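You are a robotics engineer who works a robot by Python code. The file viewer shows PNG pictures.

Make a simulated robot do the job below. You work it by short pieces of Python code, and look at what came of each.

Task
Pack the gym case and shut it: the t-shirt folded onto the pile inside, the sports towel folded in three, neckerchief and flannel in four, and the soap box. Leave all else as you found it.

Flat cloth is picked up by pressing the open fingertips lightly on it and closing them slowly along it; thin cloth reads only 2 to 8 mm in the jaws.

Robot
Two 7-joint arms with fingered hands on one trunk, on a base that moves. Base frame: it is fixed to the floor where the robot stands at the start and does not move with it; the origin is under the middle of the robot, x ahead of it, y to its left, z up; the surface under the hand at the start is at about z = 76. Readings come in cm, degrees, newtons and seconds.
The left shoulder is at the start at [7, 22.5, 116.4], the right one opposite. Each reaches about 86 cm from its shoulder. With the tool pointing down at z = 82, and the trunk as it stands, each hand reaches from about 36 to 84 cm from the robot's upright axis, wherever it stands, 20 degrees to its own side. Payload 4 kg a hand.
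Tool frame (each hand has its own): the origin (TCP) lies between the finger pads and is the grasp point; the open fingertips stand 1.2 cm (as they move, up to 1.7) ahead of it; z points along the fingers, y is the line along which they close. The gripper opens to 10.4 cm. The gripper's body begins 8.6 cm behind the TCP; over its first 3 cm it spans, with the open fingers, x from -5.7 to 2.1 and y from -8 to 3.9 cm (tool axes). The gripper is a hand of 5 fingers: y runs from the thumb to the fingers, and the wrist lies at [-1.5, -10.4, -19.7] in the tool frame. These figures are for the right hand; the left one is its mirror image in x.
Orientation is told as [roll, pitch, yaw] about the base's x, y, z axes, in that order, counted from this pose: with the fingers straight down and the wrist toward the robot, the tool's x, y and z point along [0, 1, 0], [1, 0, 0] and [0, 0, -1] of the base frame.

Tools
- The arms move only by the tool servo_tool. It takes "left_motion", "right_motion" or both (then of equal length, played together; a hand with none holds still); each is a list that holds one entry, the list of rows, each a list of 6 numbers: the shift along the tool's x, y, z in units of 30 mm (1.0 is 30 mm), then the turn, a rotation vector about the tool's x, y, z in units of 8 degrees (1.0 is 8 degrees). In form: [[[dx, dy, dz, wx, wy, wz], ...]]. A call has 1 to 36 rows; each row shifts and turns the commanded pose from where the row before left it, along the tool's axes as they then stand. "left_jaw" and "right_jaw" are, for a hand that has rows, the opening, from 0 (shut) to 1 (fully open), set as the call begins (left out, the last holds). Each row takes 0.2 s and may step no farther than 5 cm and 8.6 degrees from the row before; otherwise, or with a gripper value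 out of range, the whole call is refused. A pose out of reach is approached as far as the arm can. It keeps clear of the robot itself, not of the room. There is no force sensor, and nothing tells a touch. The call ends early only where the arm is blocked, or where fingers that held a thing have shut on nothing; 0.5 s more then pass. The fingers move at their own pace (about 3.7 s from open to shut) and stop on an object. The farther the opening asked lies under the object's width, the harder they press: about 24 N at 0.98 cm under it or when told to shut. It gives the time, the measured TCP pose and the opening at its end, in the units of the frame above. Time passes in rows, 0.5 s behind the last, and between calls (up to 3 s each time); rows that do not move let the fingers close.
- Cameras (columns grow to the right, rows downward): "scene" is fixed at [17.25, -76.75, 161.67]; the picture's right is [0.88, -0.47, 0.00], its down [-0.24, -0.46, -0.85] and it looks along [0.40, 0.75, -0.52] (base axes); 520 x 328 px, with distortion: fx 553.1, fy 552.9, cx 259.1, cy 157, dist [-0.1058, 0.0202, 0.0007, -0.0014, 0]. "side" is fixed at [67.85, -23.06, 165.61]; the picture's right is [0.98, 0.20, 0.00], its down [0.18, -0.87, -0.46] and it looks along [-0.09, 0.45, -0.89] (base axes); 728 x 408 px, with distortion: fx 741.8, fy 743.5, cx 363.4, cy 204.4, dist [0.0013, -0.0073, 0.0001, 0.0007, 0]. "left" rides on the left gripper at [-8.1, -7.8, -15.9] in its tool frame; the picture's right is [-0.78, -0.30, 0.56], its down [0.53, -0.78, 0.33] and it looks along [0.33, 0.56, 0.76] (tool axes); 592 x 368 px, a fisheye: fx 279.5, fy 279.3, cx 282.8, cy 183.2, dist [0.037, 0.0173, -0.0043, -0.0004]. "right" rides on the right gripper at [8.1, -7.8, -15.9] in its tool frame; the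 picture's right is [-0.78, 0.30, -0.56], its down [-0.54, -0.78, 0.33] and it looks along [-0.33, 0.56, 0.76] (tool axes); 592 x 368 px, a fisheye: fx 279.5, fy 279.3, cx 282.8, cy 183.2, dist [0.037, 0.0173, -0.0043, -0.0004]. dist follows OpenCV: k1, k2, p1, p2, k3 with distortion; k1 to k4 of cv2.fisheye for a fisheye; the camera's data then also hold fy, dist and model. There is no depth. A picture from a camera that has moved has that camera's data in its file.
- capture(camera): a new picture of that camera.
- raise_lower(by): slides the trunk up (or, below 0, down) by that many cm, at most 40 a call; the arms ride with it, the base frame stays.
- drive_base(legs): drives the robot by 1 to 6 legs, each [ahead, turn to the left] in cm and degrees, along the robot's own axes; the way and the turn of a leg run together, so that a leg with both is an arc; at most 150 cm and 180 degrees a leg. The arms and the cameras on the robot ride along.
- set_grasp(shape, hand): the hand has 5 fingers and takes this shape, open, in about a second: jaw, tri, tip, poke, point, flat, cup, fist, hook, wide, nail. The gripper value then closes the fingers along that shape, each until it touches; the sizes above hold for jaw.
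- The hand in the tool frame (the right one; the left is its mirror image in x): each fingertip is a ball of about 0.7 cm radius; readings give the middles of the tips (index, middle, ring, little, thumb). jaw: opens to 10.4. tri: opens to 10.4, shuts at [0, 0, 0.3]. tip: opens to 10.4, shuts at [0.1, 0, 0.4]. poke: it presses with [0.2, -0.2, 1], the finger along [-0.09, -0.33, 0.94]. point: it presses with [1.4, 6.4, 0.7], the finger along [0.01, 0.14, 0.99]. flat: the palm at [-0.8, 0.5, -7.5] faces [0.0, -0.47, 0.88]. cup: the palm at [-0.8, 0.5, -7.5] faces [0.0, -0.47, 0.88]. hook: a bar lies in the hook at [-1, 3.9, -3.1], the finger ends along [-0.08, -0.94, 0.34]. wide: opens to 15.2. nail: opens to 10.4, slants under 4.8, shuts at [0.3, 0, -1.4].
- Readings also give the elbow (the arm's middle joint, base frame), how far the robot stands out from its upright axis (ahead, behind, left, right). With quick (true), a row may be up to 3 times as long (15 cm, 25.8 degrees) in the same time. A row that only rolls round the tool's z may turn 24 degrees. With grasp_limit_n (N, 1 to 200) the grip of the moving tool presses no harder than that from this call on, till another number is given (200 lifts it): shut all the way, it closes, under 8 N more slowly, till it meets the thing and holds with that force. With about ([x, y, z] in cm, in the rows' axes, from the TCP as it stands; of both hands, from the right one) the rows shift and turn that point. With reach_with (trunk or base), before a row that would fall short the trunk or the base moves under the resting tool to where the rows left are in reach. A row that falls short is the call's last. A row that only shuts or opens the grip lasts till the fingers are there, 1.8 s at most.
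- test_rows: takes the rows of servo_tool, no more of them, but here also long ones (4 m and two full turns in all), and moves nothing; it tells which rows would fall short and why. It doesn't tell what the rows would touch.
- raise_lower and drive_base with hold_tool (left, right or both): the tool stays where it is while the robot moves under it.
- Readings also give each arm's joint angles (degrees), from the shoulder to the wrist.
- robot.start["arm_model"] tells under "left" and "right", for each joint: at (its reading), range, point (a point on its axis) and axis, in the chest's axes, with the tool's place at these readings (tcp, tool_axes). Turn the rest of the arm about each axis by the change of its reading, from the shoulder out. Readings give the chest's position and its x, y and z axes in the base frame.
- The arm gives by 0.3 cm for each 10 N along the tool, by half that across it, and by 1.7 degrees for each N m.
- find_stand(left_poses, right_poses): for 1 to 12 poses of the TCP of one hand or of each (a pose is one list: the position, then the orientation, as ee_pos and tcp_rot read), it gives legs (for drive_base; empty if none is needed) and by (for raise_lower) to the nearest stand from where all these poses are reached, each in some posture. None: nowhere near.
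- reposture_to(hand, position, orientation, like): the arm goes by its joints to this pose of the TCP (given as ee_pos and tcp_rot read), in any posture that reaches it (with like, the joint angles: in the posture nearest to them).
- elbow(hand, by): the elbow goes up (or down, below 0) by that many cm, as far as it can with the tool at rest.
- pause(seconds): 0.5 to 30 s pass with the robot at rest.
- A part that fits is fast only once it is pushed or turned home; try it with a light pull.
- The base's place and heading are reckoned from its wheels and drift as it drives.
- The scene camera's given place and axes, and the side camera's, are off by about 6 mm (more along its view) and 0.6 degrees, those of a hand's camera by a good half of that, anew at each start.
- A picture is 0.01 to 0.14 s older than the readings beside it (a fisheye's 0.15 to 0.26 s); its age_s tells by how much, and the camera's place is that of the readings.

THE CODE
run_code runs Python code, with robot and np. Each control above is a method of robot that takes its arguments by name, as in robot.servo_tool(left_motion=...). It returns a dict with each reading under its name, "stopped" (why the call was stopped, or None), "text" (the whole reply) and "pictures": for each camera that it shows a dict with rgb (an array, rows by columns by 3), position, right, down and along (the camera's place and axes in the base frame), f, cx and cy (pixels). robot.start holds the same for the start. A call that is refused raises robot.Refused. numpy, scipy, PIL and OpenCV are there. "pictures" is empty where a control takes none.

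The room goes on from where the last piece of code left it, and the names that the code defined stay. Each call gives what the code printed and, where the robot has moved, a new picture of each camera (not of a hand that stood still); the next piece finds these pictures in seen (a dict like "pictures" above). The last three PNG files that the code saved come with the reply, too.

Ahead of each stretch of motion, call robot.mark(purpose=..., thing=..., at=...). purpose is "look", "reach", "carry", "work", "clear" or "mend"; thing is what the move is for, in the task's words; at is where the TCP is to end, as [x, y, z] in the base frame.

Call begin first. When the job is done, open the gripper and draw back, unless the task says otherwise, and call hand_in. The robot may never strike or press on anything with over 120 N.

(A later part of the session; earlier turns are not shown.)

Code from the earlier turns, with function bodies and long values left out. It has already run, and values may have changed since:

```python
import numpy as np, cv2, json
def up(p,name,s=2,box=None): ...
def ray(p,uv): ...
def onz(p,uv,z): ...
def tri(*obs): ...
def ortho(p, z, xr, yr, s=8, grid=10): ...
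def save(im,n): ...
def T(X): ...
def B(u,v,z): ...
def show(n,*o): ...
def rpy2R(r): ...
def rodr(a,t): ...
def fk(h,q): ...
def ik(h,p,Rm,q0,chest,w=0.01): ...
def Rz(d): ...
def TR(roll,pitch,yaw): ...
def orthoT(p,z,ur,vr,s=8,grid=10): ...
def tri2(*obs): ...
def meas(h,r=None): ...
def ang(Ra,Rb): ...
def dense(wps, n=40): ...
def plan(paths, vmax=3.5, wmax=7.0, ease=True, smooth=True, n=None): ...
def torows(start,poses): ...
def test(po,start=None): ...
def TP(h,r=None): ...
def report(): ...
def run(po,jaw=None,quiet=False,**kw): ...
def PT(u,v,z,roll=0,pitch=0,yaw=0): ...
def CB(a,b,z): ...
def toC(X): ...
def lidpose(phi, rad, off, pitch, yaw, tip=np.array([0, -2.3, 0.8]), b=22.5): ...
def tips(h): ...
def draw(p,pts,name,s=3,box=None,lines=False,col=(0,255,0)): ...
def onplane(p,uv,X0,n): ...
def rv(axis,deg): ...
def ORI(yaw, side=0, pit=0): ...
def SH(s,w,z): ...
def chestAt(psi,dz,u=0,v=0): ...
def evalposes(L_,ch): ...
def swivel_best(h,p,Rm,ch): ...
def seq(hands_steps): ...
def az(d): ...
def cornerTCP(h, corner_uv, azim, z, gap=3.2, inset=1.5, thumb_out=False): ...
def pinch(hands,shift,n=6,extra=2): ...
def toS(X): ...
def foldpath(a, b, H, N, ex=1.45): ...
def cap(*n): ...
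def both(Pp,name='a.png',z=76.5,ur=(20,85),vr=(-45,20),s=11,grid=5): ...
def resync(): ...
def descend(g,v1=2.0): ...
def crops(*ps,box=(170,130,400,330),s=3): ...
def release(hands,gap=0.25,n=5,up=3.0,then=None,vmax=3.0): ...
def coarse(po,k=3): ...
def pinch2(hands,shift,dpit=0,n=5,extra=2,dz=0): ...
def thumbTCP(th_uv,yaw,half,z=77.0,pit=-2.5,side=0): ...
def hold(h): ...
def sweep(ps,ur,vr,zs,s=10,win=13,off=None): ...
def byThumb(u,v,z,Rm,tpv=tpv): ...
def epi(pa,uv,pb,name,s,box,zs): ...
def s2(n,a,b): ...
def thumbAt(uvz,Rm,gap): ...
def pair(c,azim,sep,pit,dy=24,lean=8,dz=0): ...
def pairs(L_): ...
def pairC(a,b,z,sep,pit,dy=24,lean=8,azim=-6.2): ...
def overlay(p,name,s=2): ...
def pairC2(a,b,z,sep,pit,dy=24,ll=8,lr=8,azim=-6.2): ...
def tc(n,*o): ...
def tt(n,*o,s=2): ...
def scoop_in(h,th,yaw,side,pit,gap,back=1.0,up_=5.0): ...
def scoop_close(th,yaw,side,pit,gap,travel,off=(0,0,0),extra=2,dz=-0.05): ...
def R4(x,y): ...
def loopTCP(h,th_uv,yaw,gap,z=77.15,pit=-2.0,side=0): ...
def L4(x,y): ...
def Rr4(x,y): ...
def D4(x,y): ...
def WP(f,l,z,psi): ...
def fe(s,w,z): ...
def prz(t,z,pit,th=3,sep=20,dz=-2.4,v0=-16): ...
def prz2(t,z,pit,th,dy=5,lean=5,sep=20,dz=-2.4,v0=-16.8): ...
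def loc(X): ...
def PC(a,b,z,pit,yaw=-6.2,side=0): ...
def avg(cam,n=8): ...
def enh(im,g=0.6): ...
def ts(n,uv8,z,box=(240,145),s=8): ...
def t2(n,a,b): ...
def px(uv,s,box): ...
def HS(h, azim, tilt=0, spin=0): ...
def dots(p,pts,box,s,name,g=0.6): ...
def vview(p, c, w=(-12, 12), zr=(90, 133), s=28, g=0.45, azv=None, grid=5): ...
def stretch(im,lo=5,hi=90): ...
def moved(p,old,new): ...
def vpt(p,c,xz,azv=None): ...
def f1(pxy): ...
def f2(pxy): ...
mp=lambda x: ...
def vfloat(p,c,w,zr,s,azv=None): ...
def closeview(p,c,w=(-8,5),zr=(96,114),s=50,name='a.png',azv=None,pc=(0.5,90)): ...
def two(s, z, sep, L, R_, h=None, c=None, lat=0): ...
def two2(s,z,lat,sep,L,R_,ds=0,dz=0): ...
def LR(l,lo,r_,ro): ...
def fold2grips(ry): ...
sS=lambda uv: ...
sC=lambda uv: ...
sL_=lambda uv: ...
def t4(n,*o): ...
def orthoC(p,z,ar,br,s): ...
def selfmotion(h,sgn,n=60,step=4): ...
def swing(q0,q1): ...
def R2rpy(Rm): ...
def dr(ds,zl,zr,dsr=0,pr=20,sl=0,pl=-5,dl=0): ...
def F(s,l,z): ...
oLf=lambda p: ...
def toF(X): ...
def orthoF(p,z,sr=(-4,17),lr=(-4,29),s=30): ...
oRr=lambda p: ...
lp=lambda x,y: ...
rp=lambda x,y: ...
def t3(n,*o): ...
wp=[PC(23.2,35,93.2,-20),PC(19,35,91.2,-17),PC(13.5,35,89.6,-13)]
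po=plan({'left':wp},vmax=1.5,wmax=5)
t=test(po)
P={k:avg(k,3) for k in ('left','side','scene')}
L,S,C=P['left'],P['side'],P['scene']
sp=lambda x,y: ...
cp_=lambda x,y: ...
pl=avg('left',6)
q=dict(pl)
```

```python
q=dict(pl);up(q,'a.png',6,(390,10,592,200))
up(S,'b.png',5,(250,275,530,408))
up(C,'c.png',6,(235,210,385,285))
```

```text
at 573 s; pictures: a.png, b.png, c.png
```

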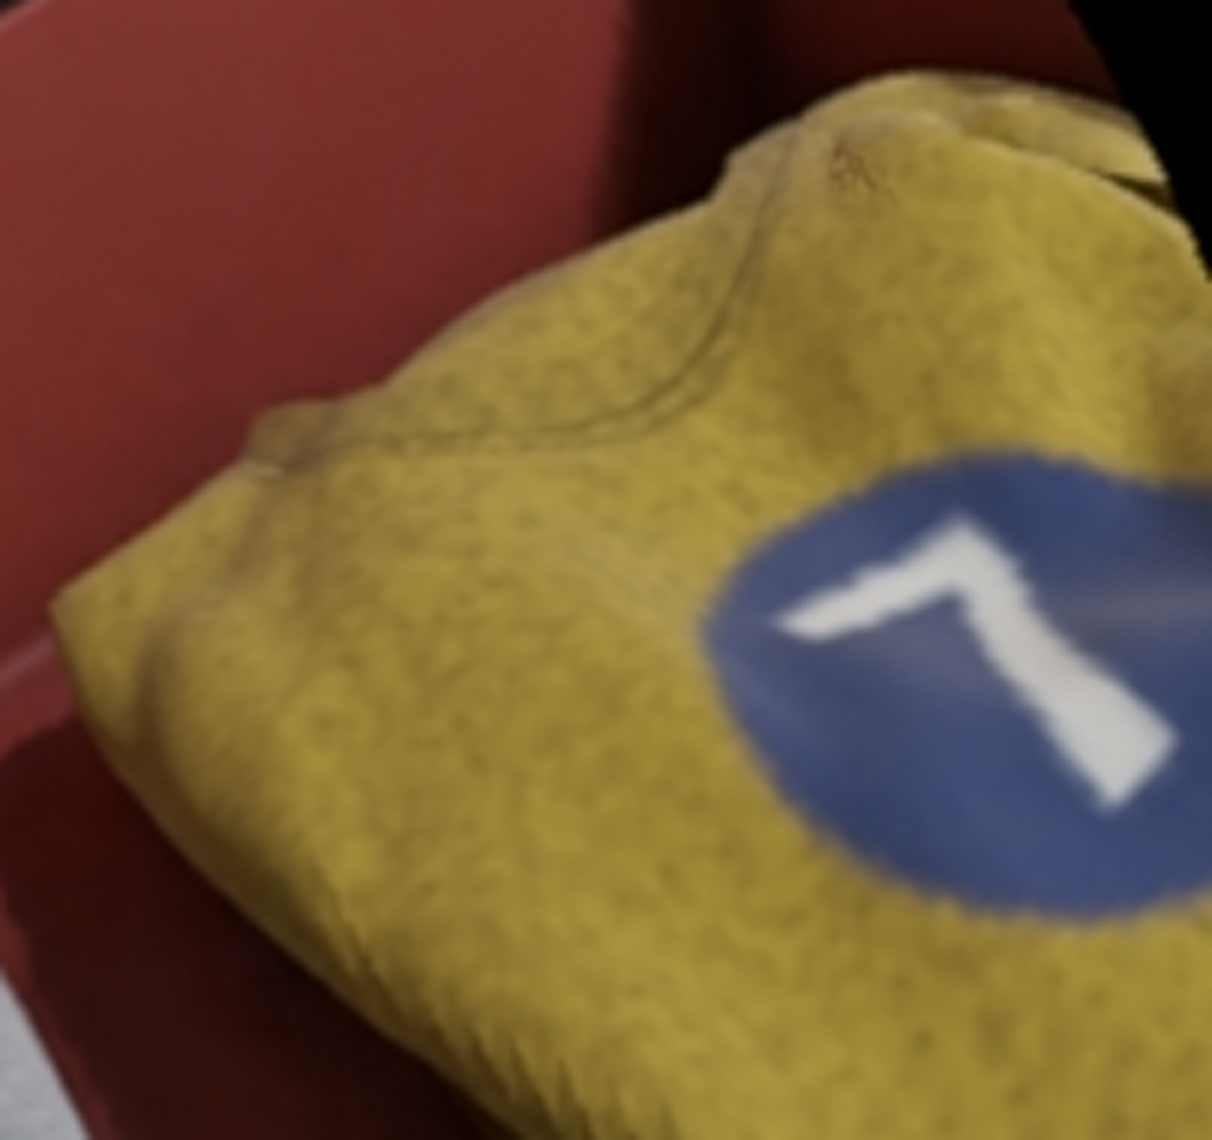

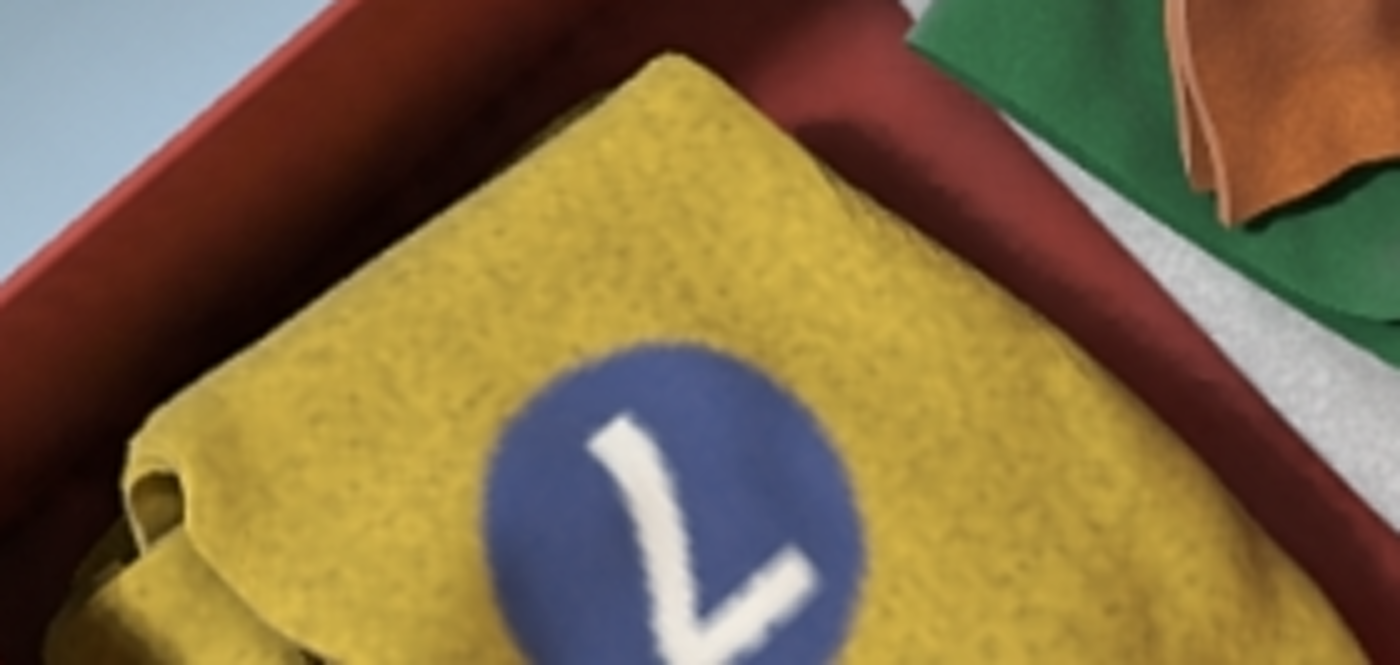

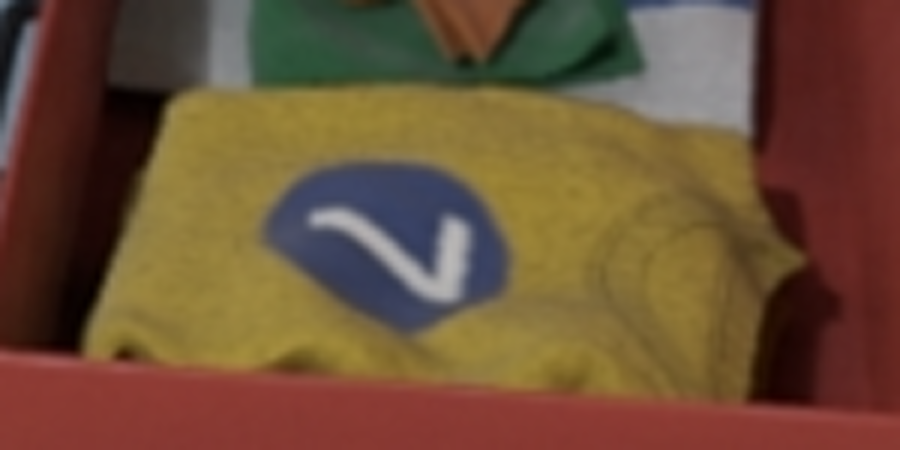

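```python
l6=lambda x,y:(x/6+390-0.42,y/6+10-0.42)
s5=lambda x,y:(x/5+250-0.4,y/5+275-0.4)
c6=lambda x,y:(x/6+235-0.42,y/6+210-0.42)
t3('7 foot a',(pl,l6(1110,805)),(S,s5(625,415)))
t3('7 foot b',(pl,l6(1175,740)),(S,s5(588,445)))
t3('7 bar',(pl,l6(778,622)),(S,s5(820,578)))
t3('7 bar C',(pl,l6(778,622)),(C,c6(472,225)))
t3('7 corner C',(pl,l6(960,515)),(C,c6(458,302)))
t3('collar',(pl,l6(665,405)),(C,c6(597,262)))
t3('shoulder',(pl,l6(50,605)),(C,c6(752,138)))
t3('neck L',(pl,l6(255,420)),(C,c6(805,262)))
```

```text
7 foot a [ 9.8 14.1 84.8] [0.3, 0.3]
7 foot b [ 9.8 13.  85.1] [0.3, 0.3]
7 bar [15.1 14.8 84.2] [0.22, 0.22]
7 bar C [15.3 15.1 84.4] [0.12, 0.12]
7 corner C [15.1 11.5 84. ] [0.03, 0.03]
collar [19.6 13.3 84.6] [0.25, 0.25]
shoulder [25.4 22.6 83.1] [0.31, 0.31]
neck L [27.3 16.9 82.3] [0.23, 0.23]
at 573 s; pictures: none, as the robot has not moved
```

```python
wp1=[PC(18.5,35,90.6,-14),PC(22,33,96.5,-17,-4),PC(24.3,23,99,-21,0),PC(25.3,14.8,97.2,-22,2)]
po=plan({'left':wp1},vmax=2.6,wmax=5)
t=test(po);print(len(po['left']),t[:300])
if t.startswith('every row'):
    robot.mark(purpose='mend',thing='flannel',at=po['left'][-1][0].round(1).tolist())
    run(po);print(hold('left'))
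P={k:avg(k,2) for k in ('left','side','scene')}
q=dict(P['left']);q['rgb']=enh(q['rgb'],0.6);up(q,'a.png',4,(200,130,440,368))
q=dict(P['scene']);q['rgb']=enh(q['rgb'],0.6);up(q,'b.png',7,(270,160,410,290))
save(enh(orthoC(P['side'],80.5,(-2,32),(20,48),24),0.7),'c.png')
```

```text
14 every row is in reach
left fingertips at the last pose, as now bent (base frame): [[77.7, -9.1, 96.8], [78.9, -8.0, 97.0], [79.2, -6.1, 97.2], [79.4, -4.5, 98.3], [77.1, -7.2, 96.5]]
left [72.1 30.3 97.2] [  0.1 -22.    1.9] gap 0.0 err [ 0.02 -0.03 -0.03] 0.1 q [22.4, 53.1, -2.9, 100.9, 29.7, -63.6, 29.2] elbow [29.  42.6 98.8]
right [ 41.7 -23.3  88. ] [ 4.9 -4.  14.7] gap 2.83 err [-0.04  0.05  0.01] 0.1 q [73.0, 55.5, -90.6, 126.5, 44.6, -52.3, 54.4] elbow [ 12.4 -53.9 110.5]
t 576.8 stopped None chest [0.03, -0.01, 116.49]
[1.97, 2.02]
at 578 s; pictures: scene, left, side, a.png, b.png, c.png
```

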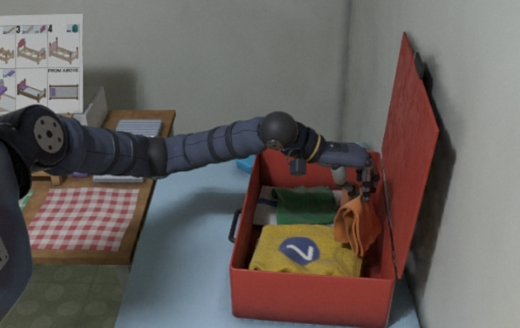

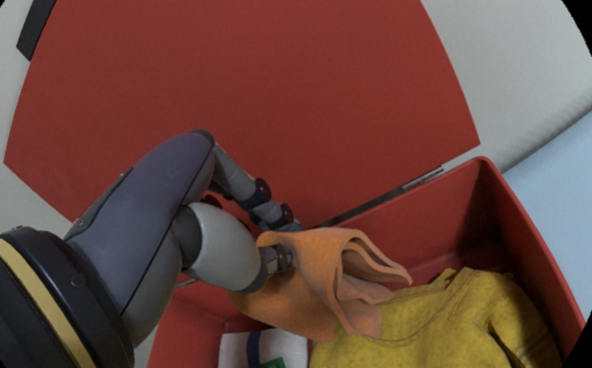

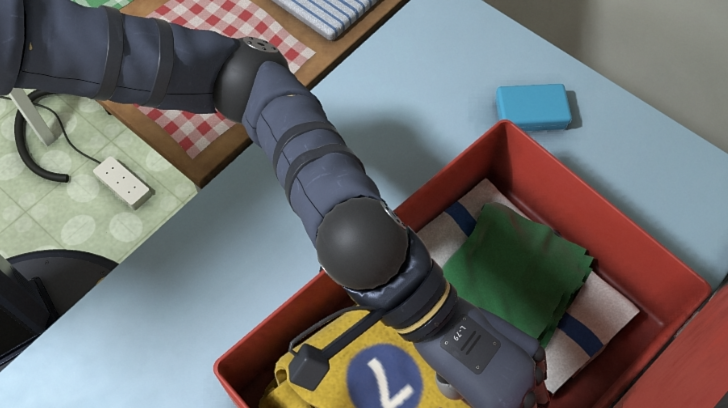

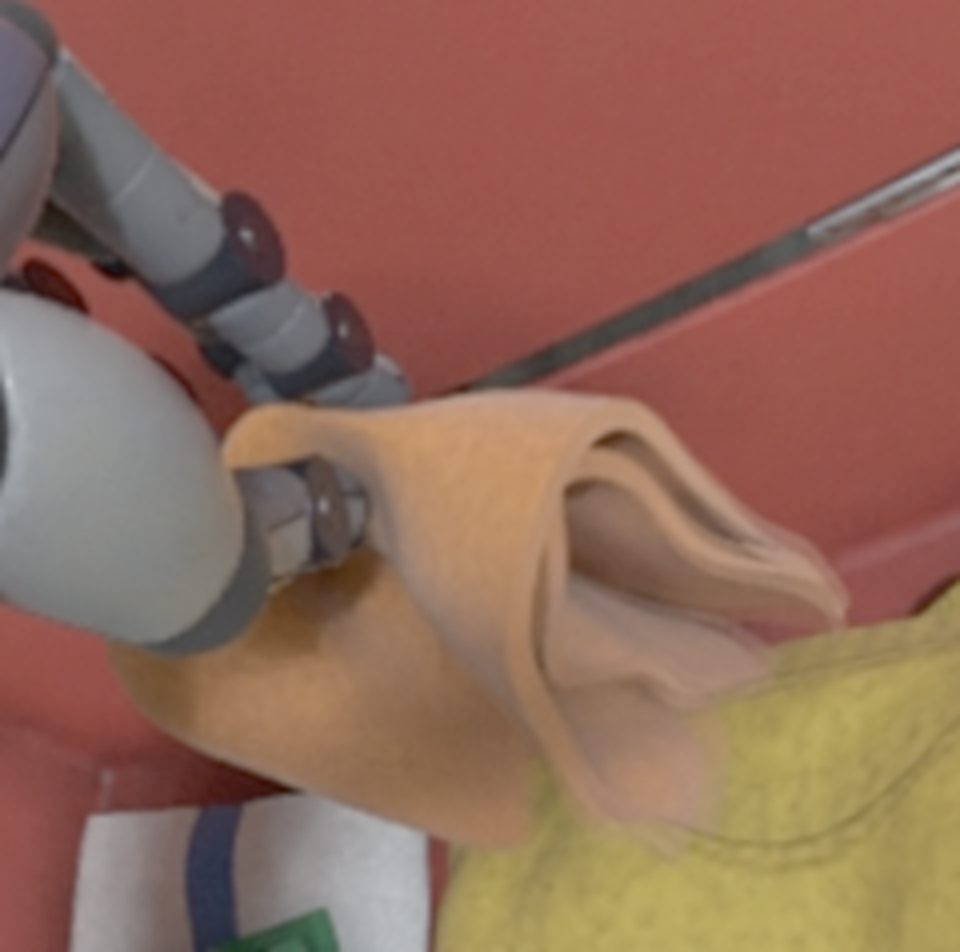

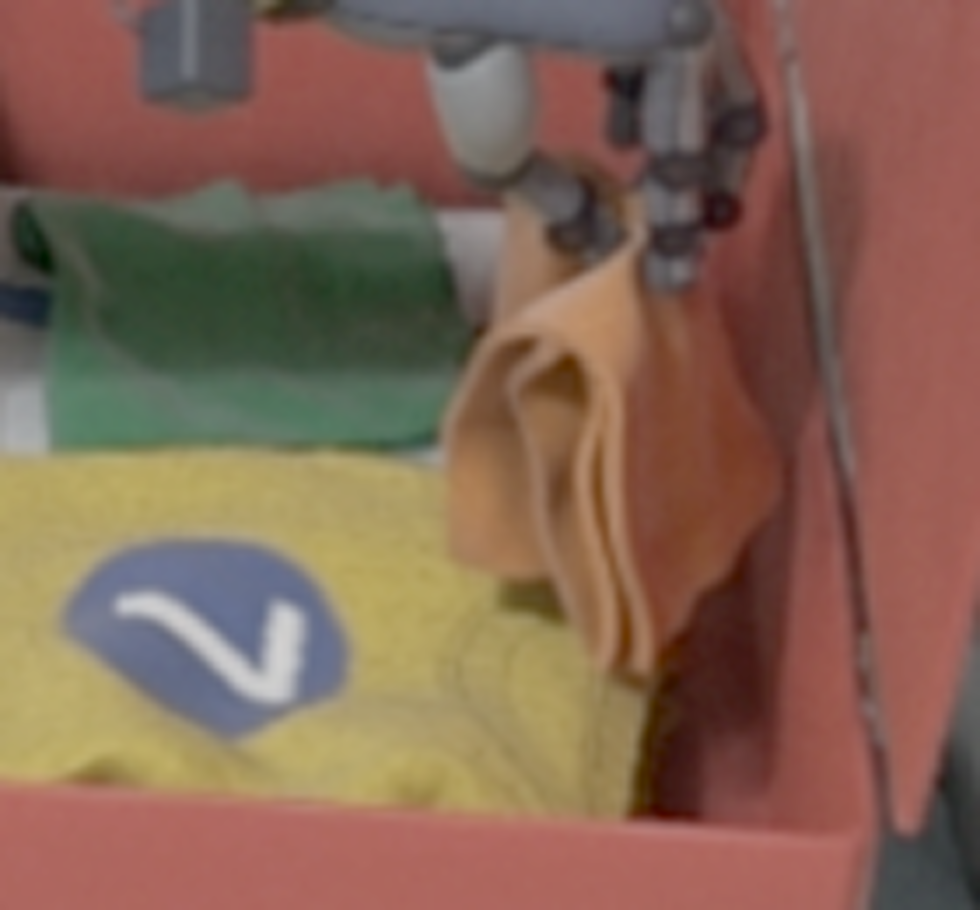

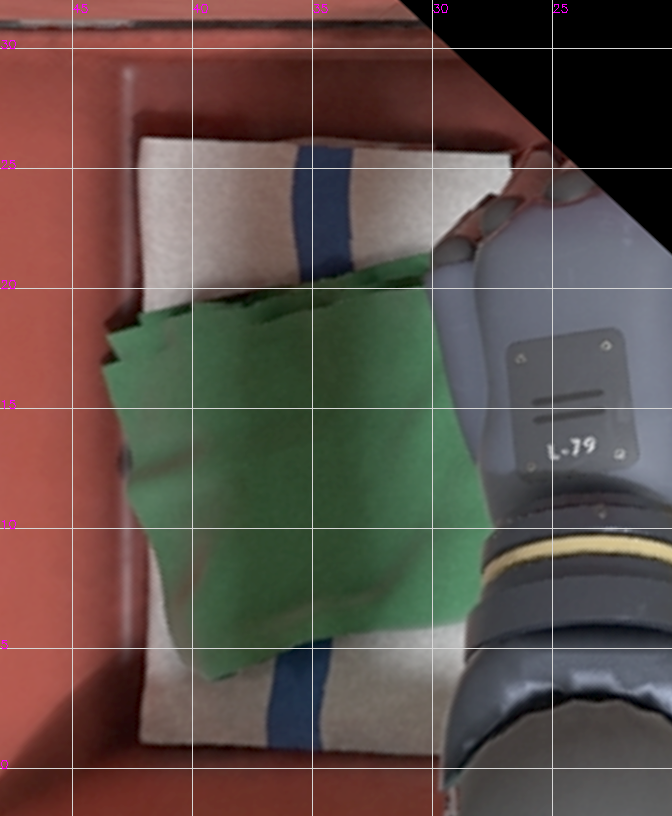

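```python
P={k:avg(k,3) for k in ('left','scene')}
q=dict(P['left']);q['rgb']=enh(q['rgb'],0.6);up(q,'a.png',8,(300,215,430,355))
q=dict(P['scene']);q['rgb']=enh(q['rgb'],0.6);up(q,'b.png',12,(320,185,395,265))
```

```text
at 578 s; pictures: a.png, b.png
```

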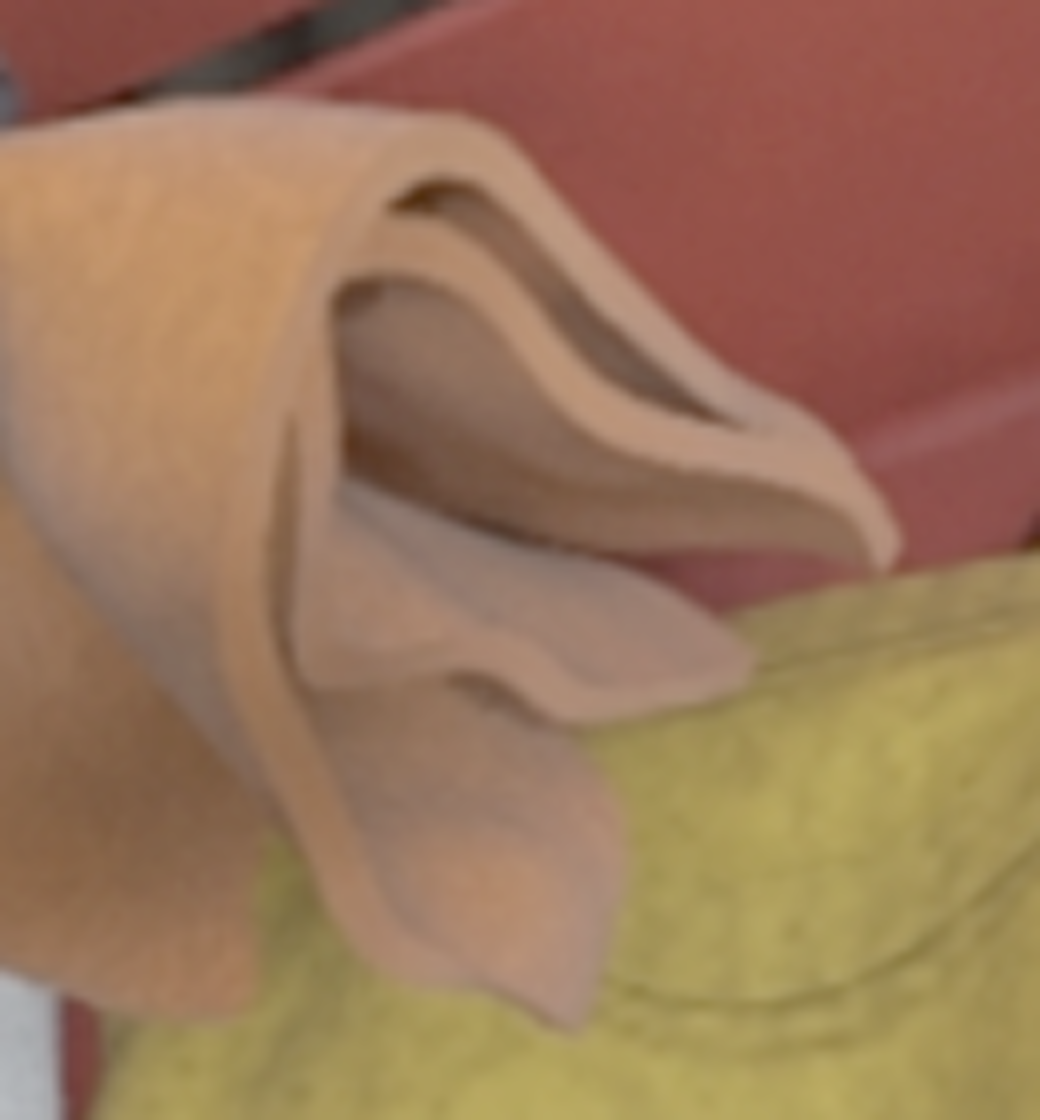

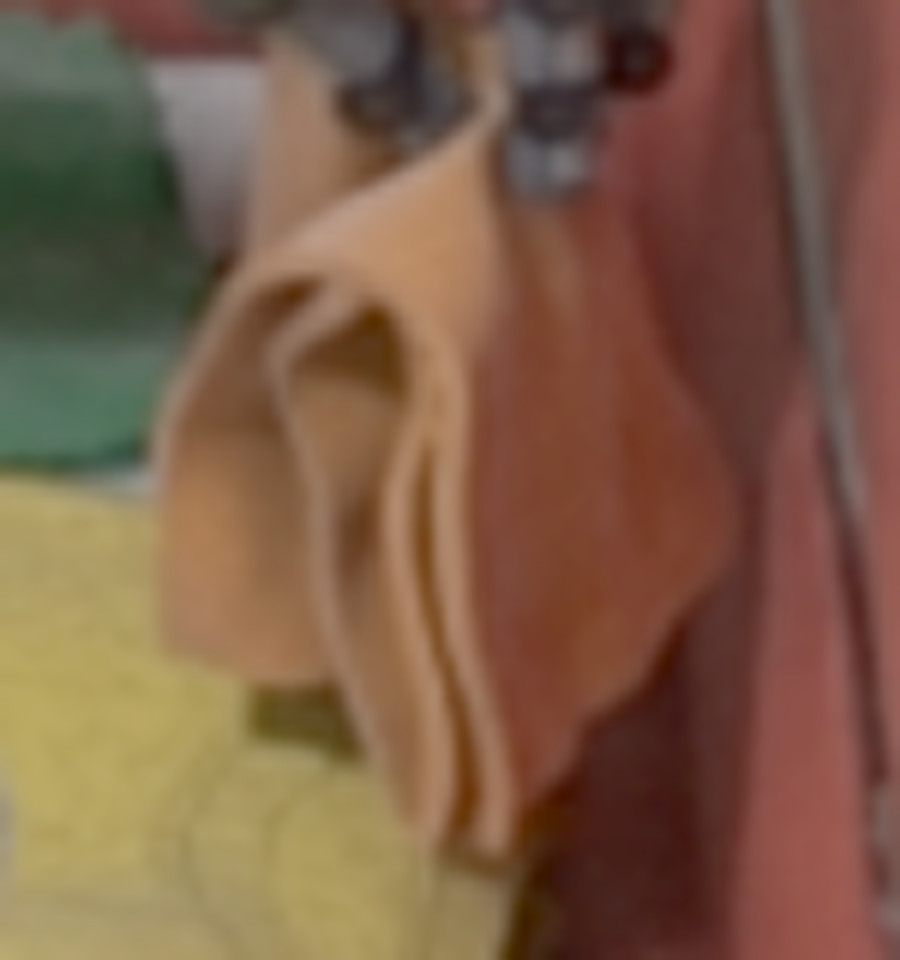

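```python
L,C=P['left'],P['scene']
l8=lambda x,y:(x/8+300-0.44,y/8+215-0.44)
c12=lambda x,y:(x/12+320-0.46,y/12+185-0.46)
t3('outerT',(L,l8(575,1028)),(C,c12(170,652)))
t3('outerT knee',(L,l8(235,620)),(C,c12(160,440)))
t3('outerT bottom',(L,l8(620,830)),(C,c12(300,685)))
t3('innerT',(L,l8(752,665)),(C,c12(410,835)))
t3('innerF',(L,l8(885,565)),(C,c12(440,845)))
t3('ridge',(L,l8(440,130)),(C,c12(320,272)))
for z in (85,86,87): print(z,np.round(toC(onz(L,l8(255,1010),z)),1))
```

```text
outerT [19.4 13.1 88.8] [0.06, 0.06]
outerT knee [19.6 11.5 95.8] [1.23, 1.23]
outerT bottom [21.5 12.6 88.6] [0.24, 0.24]
innerT [23.6 11.6 86.4] [0.14, 0.14]
innerF [23.8  9.7 87.7] [0.33, 0.33]
ridge [ 20.9   8.6 100.2] [0.13, 0.13]
85 [21.5 18.7 85. ]
86 [21.2 18.1 86. ]
87 [20.9 17.6 87. ]
at 578 s; pictures: none, as the robot has not moved
```

```python
wp=[PC(24.1,14.8,94.8,-9,2),PC(21.5,14.8,92.7,-1,2),PC(16,14.6,91.6,0,-2),PC(11,14.5,90.0,-1,-6)]
po=plan({'left':wp},vmax=1.5,wmax=5)
t=test(po);print(len(po['left']),t[:200])
if t.startswith('every row'):
    robot.mark(purpose='carry',thing='flannel',at=po['left'][-1][0].round(1).tolist())
    run(po);print(hold('left'))
P={k:avg(k,2) for k in ('left','side','scene')}
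q=dict(P['left']);q['rgb']=enh(q['rgb'],0.6);up(q,'a.png',4,(200,130,440,368))
q=dict(P['scene']);q['rgb']=enh(q['rgb'],0.6);up(q,'b.png',8,(240,170,380,290))
q=dict(P['side']);q['rgb']=enh(q['rgb'],0.6);up(q,'c.png',5,(280,260,500,408))
```

```text
14 every row is in reach
left fingertips at the last pose, as now bent (base frame): [[65.6, -1.0, 89.6], [67.0, -0.1, 89.4], [67.7, 1.7, 89.9], [68.4, 3.0, 91.2], [65.3, 0.9, 89.7]]
left [57.9 31.6 90. ] [ 0.1 -1.1 -5.9] gap 0.0 err [ 0.07  0.02 -0.01] 0.2 q [-6.2, 60.1, 15.6, 114.7, 49.7, -73.9, 24.1] elbow [ 20.8  47.5 100.3]
right [ 41.7 -23.3  88. ] [ 4.9 -4.  14.7] gap 2.83 err [-0.06  0.05 -0.02] 0.1 q [73.1, 55.5, -90.6, 126.5, 44.7, -52.4, 54.4] elbow [ 12.4 -53.9 110.5]
t 581.1 stopped None chest [0.02, 0.0, 116.37]
[1.88, 1.85]
at 581 s; pictures: scene, left, side, a.png, b.png, c.png
```

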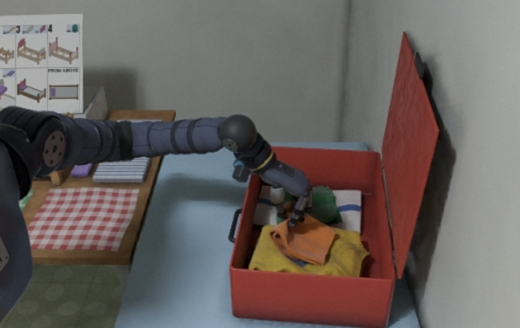

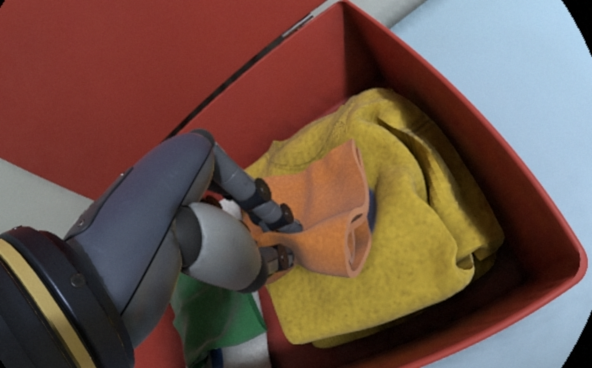

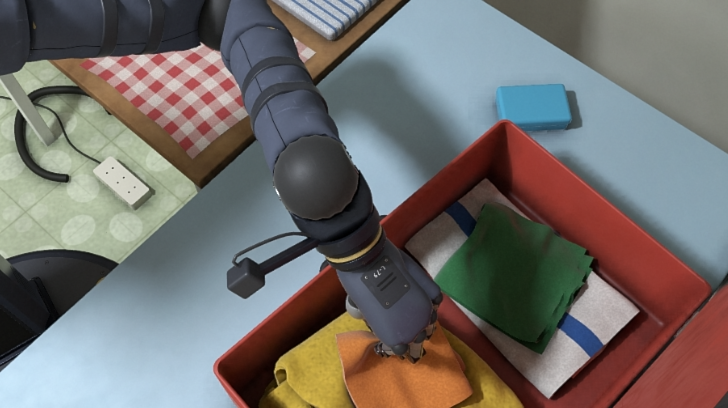

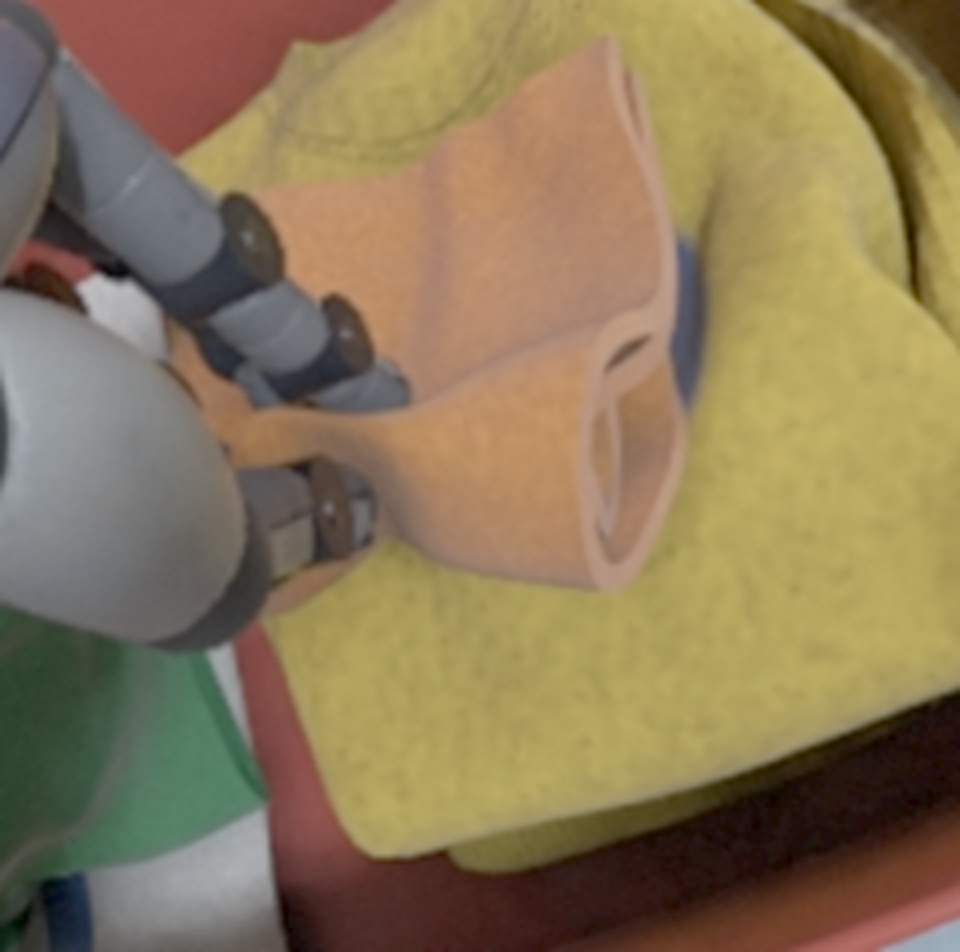

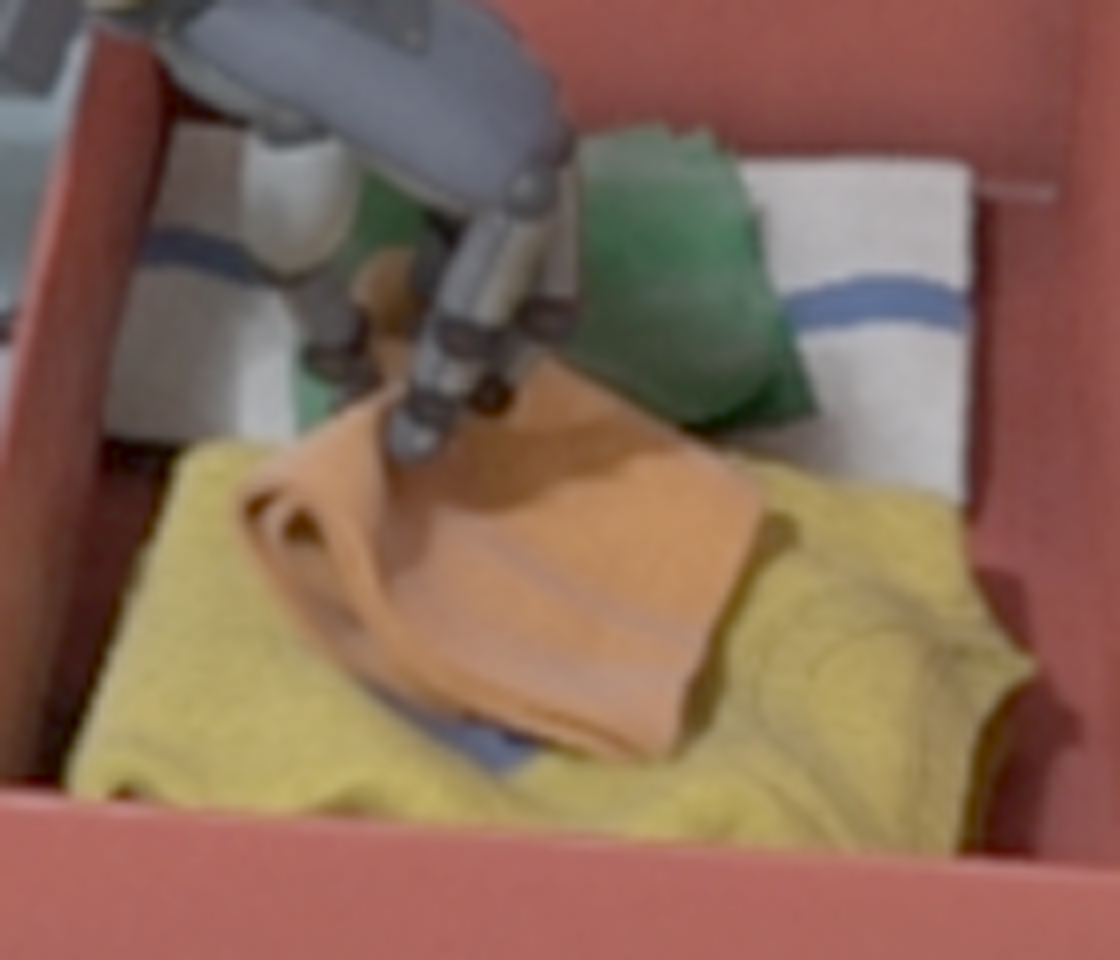

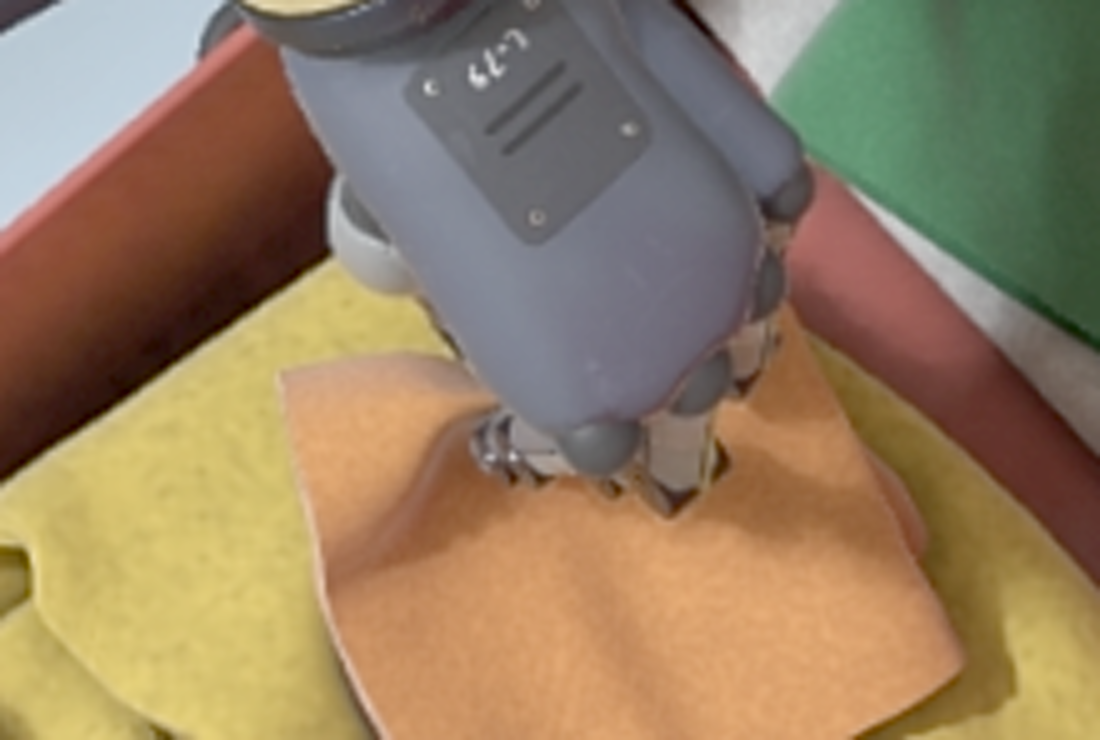

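```python
wp=[PC(8.8,14.5,89.0,-6,-7),PC(7.2,14.5,87.9,-10,-8)]
po=plan({'left':wp},vmax=0.9,wmax=3)
t=test(po);print(len(po['left']),t[:200])
if t.startswith('every row'):
    robot.mark(purpose='carry',thing='flannel',at=po['left'][-1][0].round(1).tolist())
    run(po);print(hold('left'))
P={k:avg(k,2) for k in ('left','side','scene')}
q=dict(P['left']);q['rgb']=enh(q['rgb'],0.6);up(q,'a.png',4,(200,100,460,368))
q=dict(P['scene']);q['rgb']=enh(q['rgb'],0.6);up(q,'b.png',8,(225,170,365,290))
q=dict(P['side']);q['rgb']=enh(q['rgb'],0.6);up(q,'c.png',5,(260,240,480,408))
```

```text
6 every row is in reach
left fingertips at the last pose, as now bent (base frame): [[62.6, 1.2, 87.5], [63.9, 2.0, 87.5], [64.6, 3.8, 87.8], [65.3, 5.2, 89.1], [62.2, 3.0, 87.5]]
left [54.1 32.  87.9] [ 0.2 -9.8 -8.1] gap 0.0 err [0.08 0.06 0.  ] 0.3 q [-23.6, 48.7, 29.5, 123.7, 44.0, -64.2, 17.3] elbow [13.1 46.1 96.4]
right [ 41.7 -23.3  88. ] [ 4.9 -4.  14.7] gap 2.83 err [-0.06  0.04  0.02] 0.1 q [73.2, 55.5, -90.5, 126.5, 44.8, -52.4, 54.3] elbow [ 12.4 -53.9 110.5]
t 582.8 stopped None chest [0.02, 0.0, 116.37]
[1.88, 1.99]
at 583 s; pictures: scene, left, side, a.png, b.png, c.png
```

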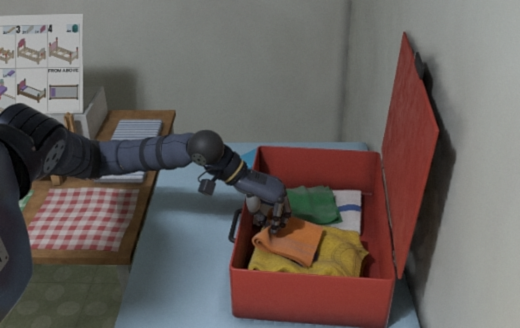

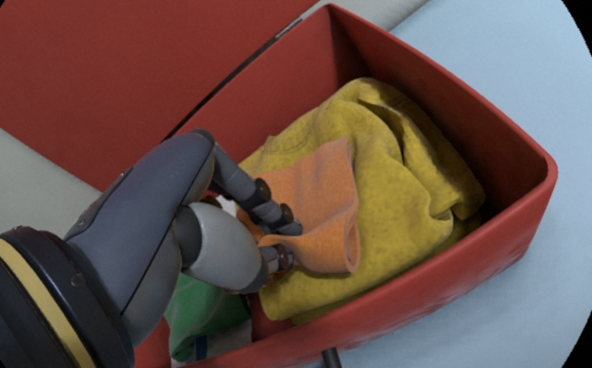

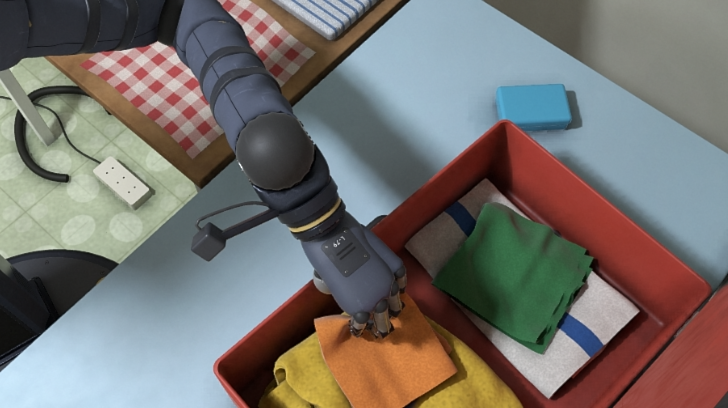

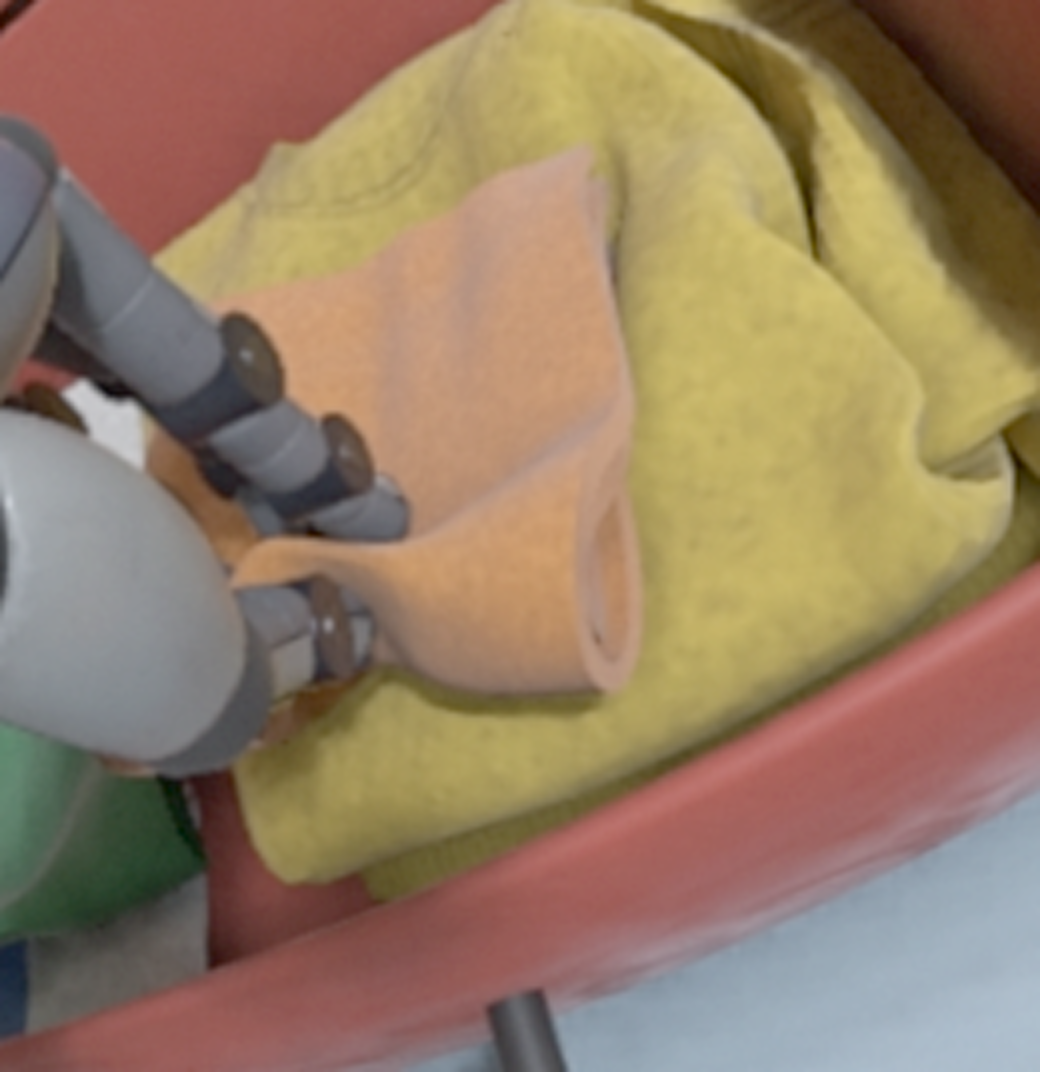

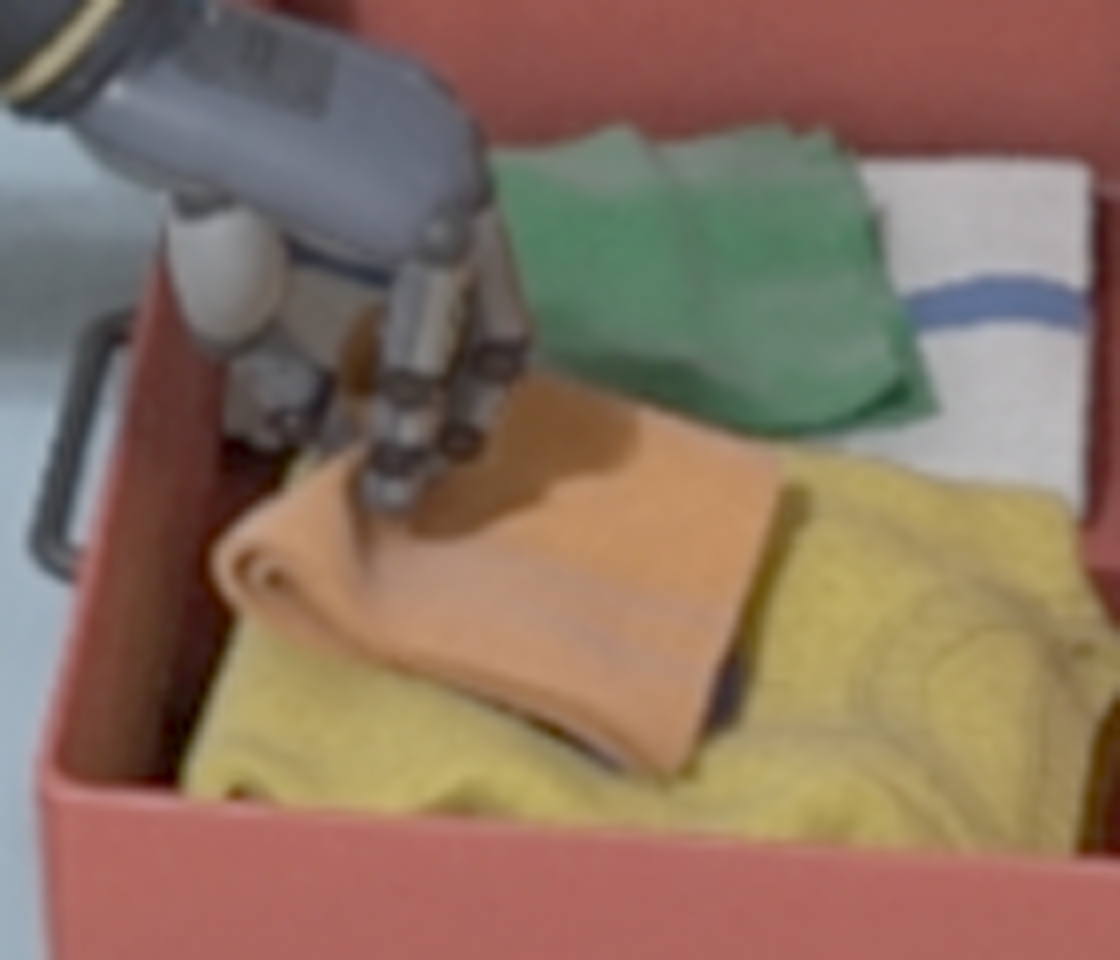

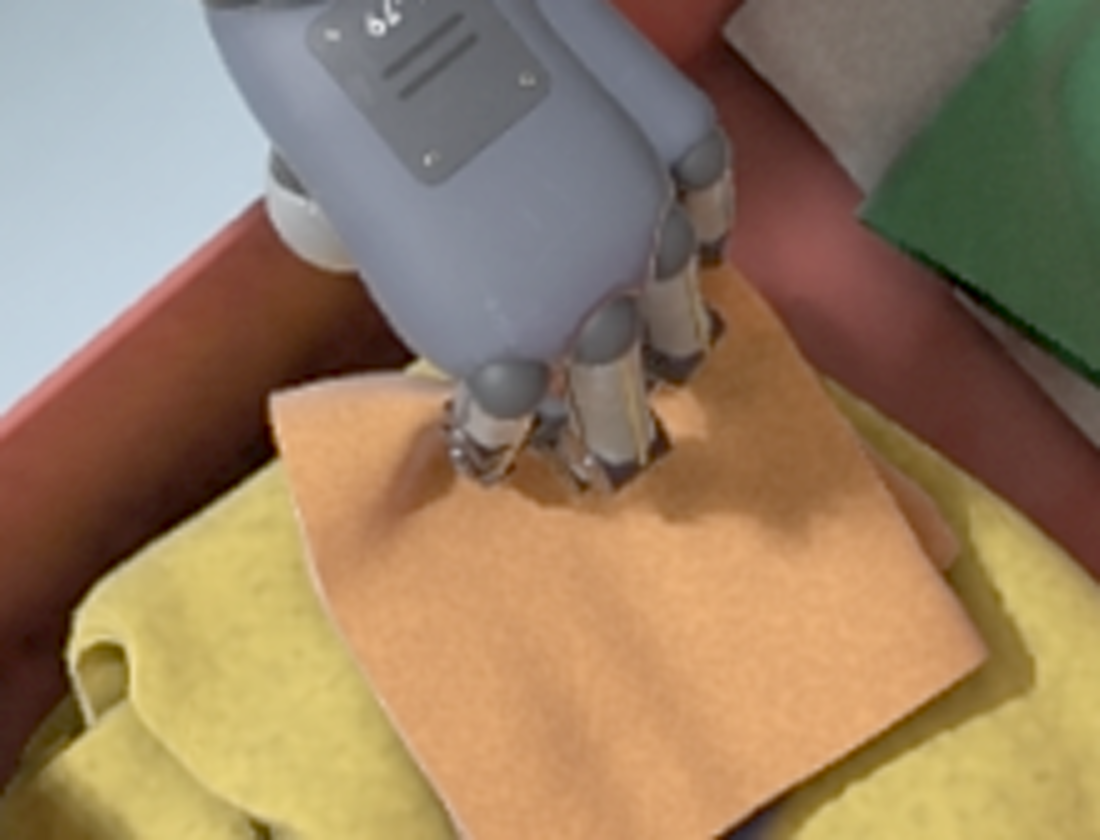

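```python
robot.mark(purpose='clear',thing='flannel',at=PC(5,17,96,-12,-8)[0].round(1).tolist())
po=seq([({'left':[PC(7.2,14.5,88.5,-10,-8)]},dict(n=5,ease=False)),({'left':[PC(6.3,14.7,91.3,-11,-8),PC(4.5,18,97,-12,-6)]},dict(vmax=1.7))])
t=test(po);print(len(po['left']),t[:200])
if t.startswith('every row'): run(po,{'left':3.0/10.4})
P={k:avg(k,3) for k in ('left','side','scene')}
q=dict(P['left']);q['rgb']=enh(q['rgb'],0.6);up(q,'a.png',4,(240,100,480,340))
q=dict(P['scene']);q['rgb']=enh(q['rgb'],0.6);up(q,'b.png',8,(225,170,365,290))
q=dict(P['side']);q['rgb']=enh(q['rgb'],0.6);up(q,'c.png',5,(260,240,480,408))
```

```text
12 every row is in reach
left fingertips at the last pose, as now bent (base frame): [[62.4, 5.6, 96.6], [63.8, 6.4, 96.5], [64.4, 8.3, 96.9], [64.9, 9.8, 98.2], [62.0, 7.4, 96.5]]
left [51.7 35.7 97. ] [  0.1 -11.9  -6.1] gap 3.01 err [ 0.01  0.03 -0.02] 0.2 q [-26.5, 50.4, 49.4, 128.9, 56.1, -75.3, 14.5] elbow [12.5 47.3 98. ]
right [ 41.7 -23.3  88. ] [ 4.9 -4.  14.7] gap 2.83 err [-0.04  0.04  0.01] 0.1 q [73.2, 55.5, -90.5, 126.5, 44.8, -52.4, 54.3] elbow [ 12.4 -53.9 110.5]
t 585.5 stopped None chest [0.04, -0.01, 116.37]
at 586 s; pictures: scene, left, side, a.png, b.png, c.png
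```

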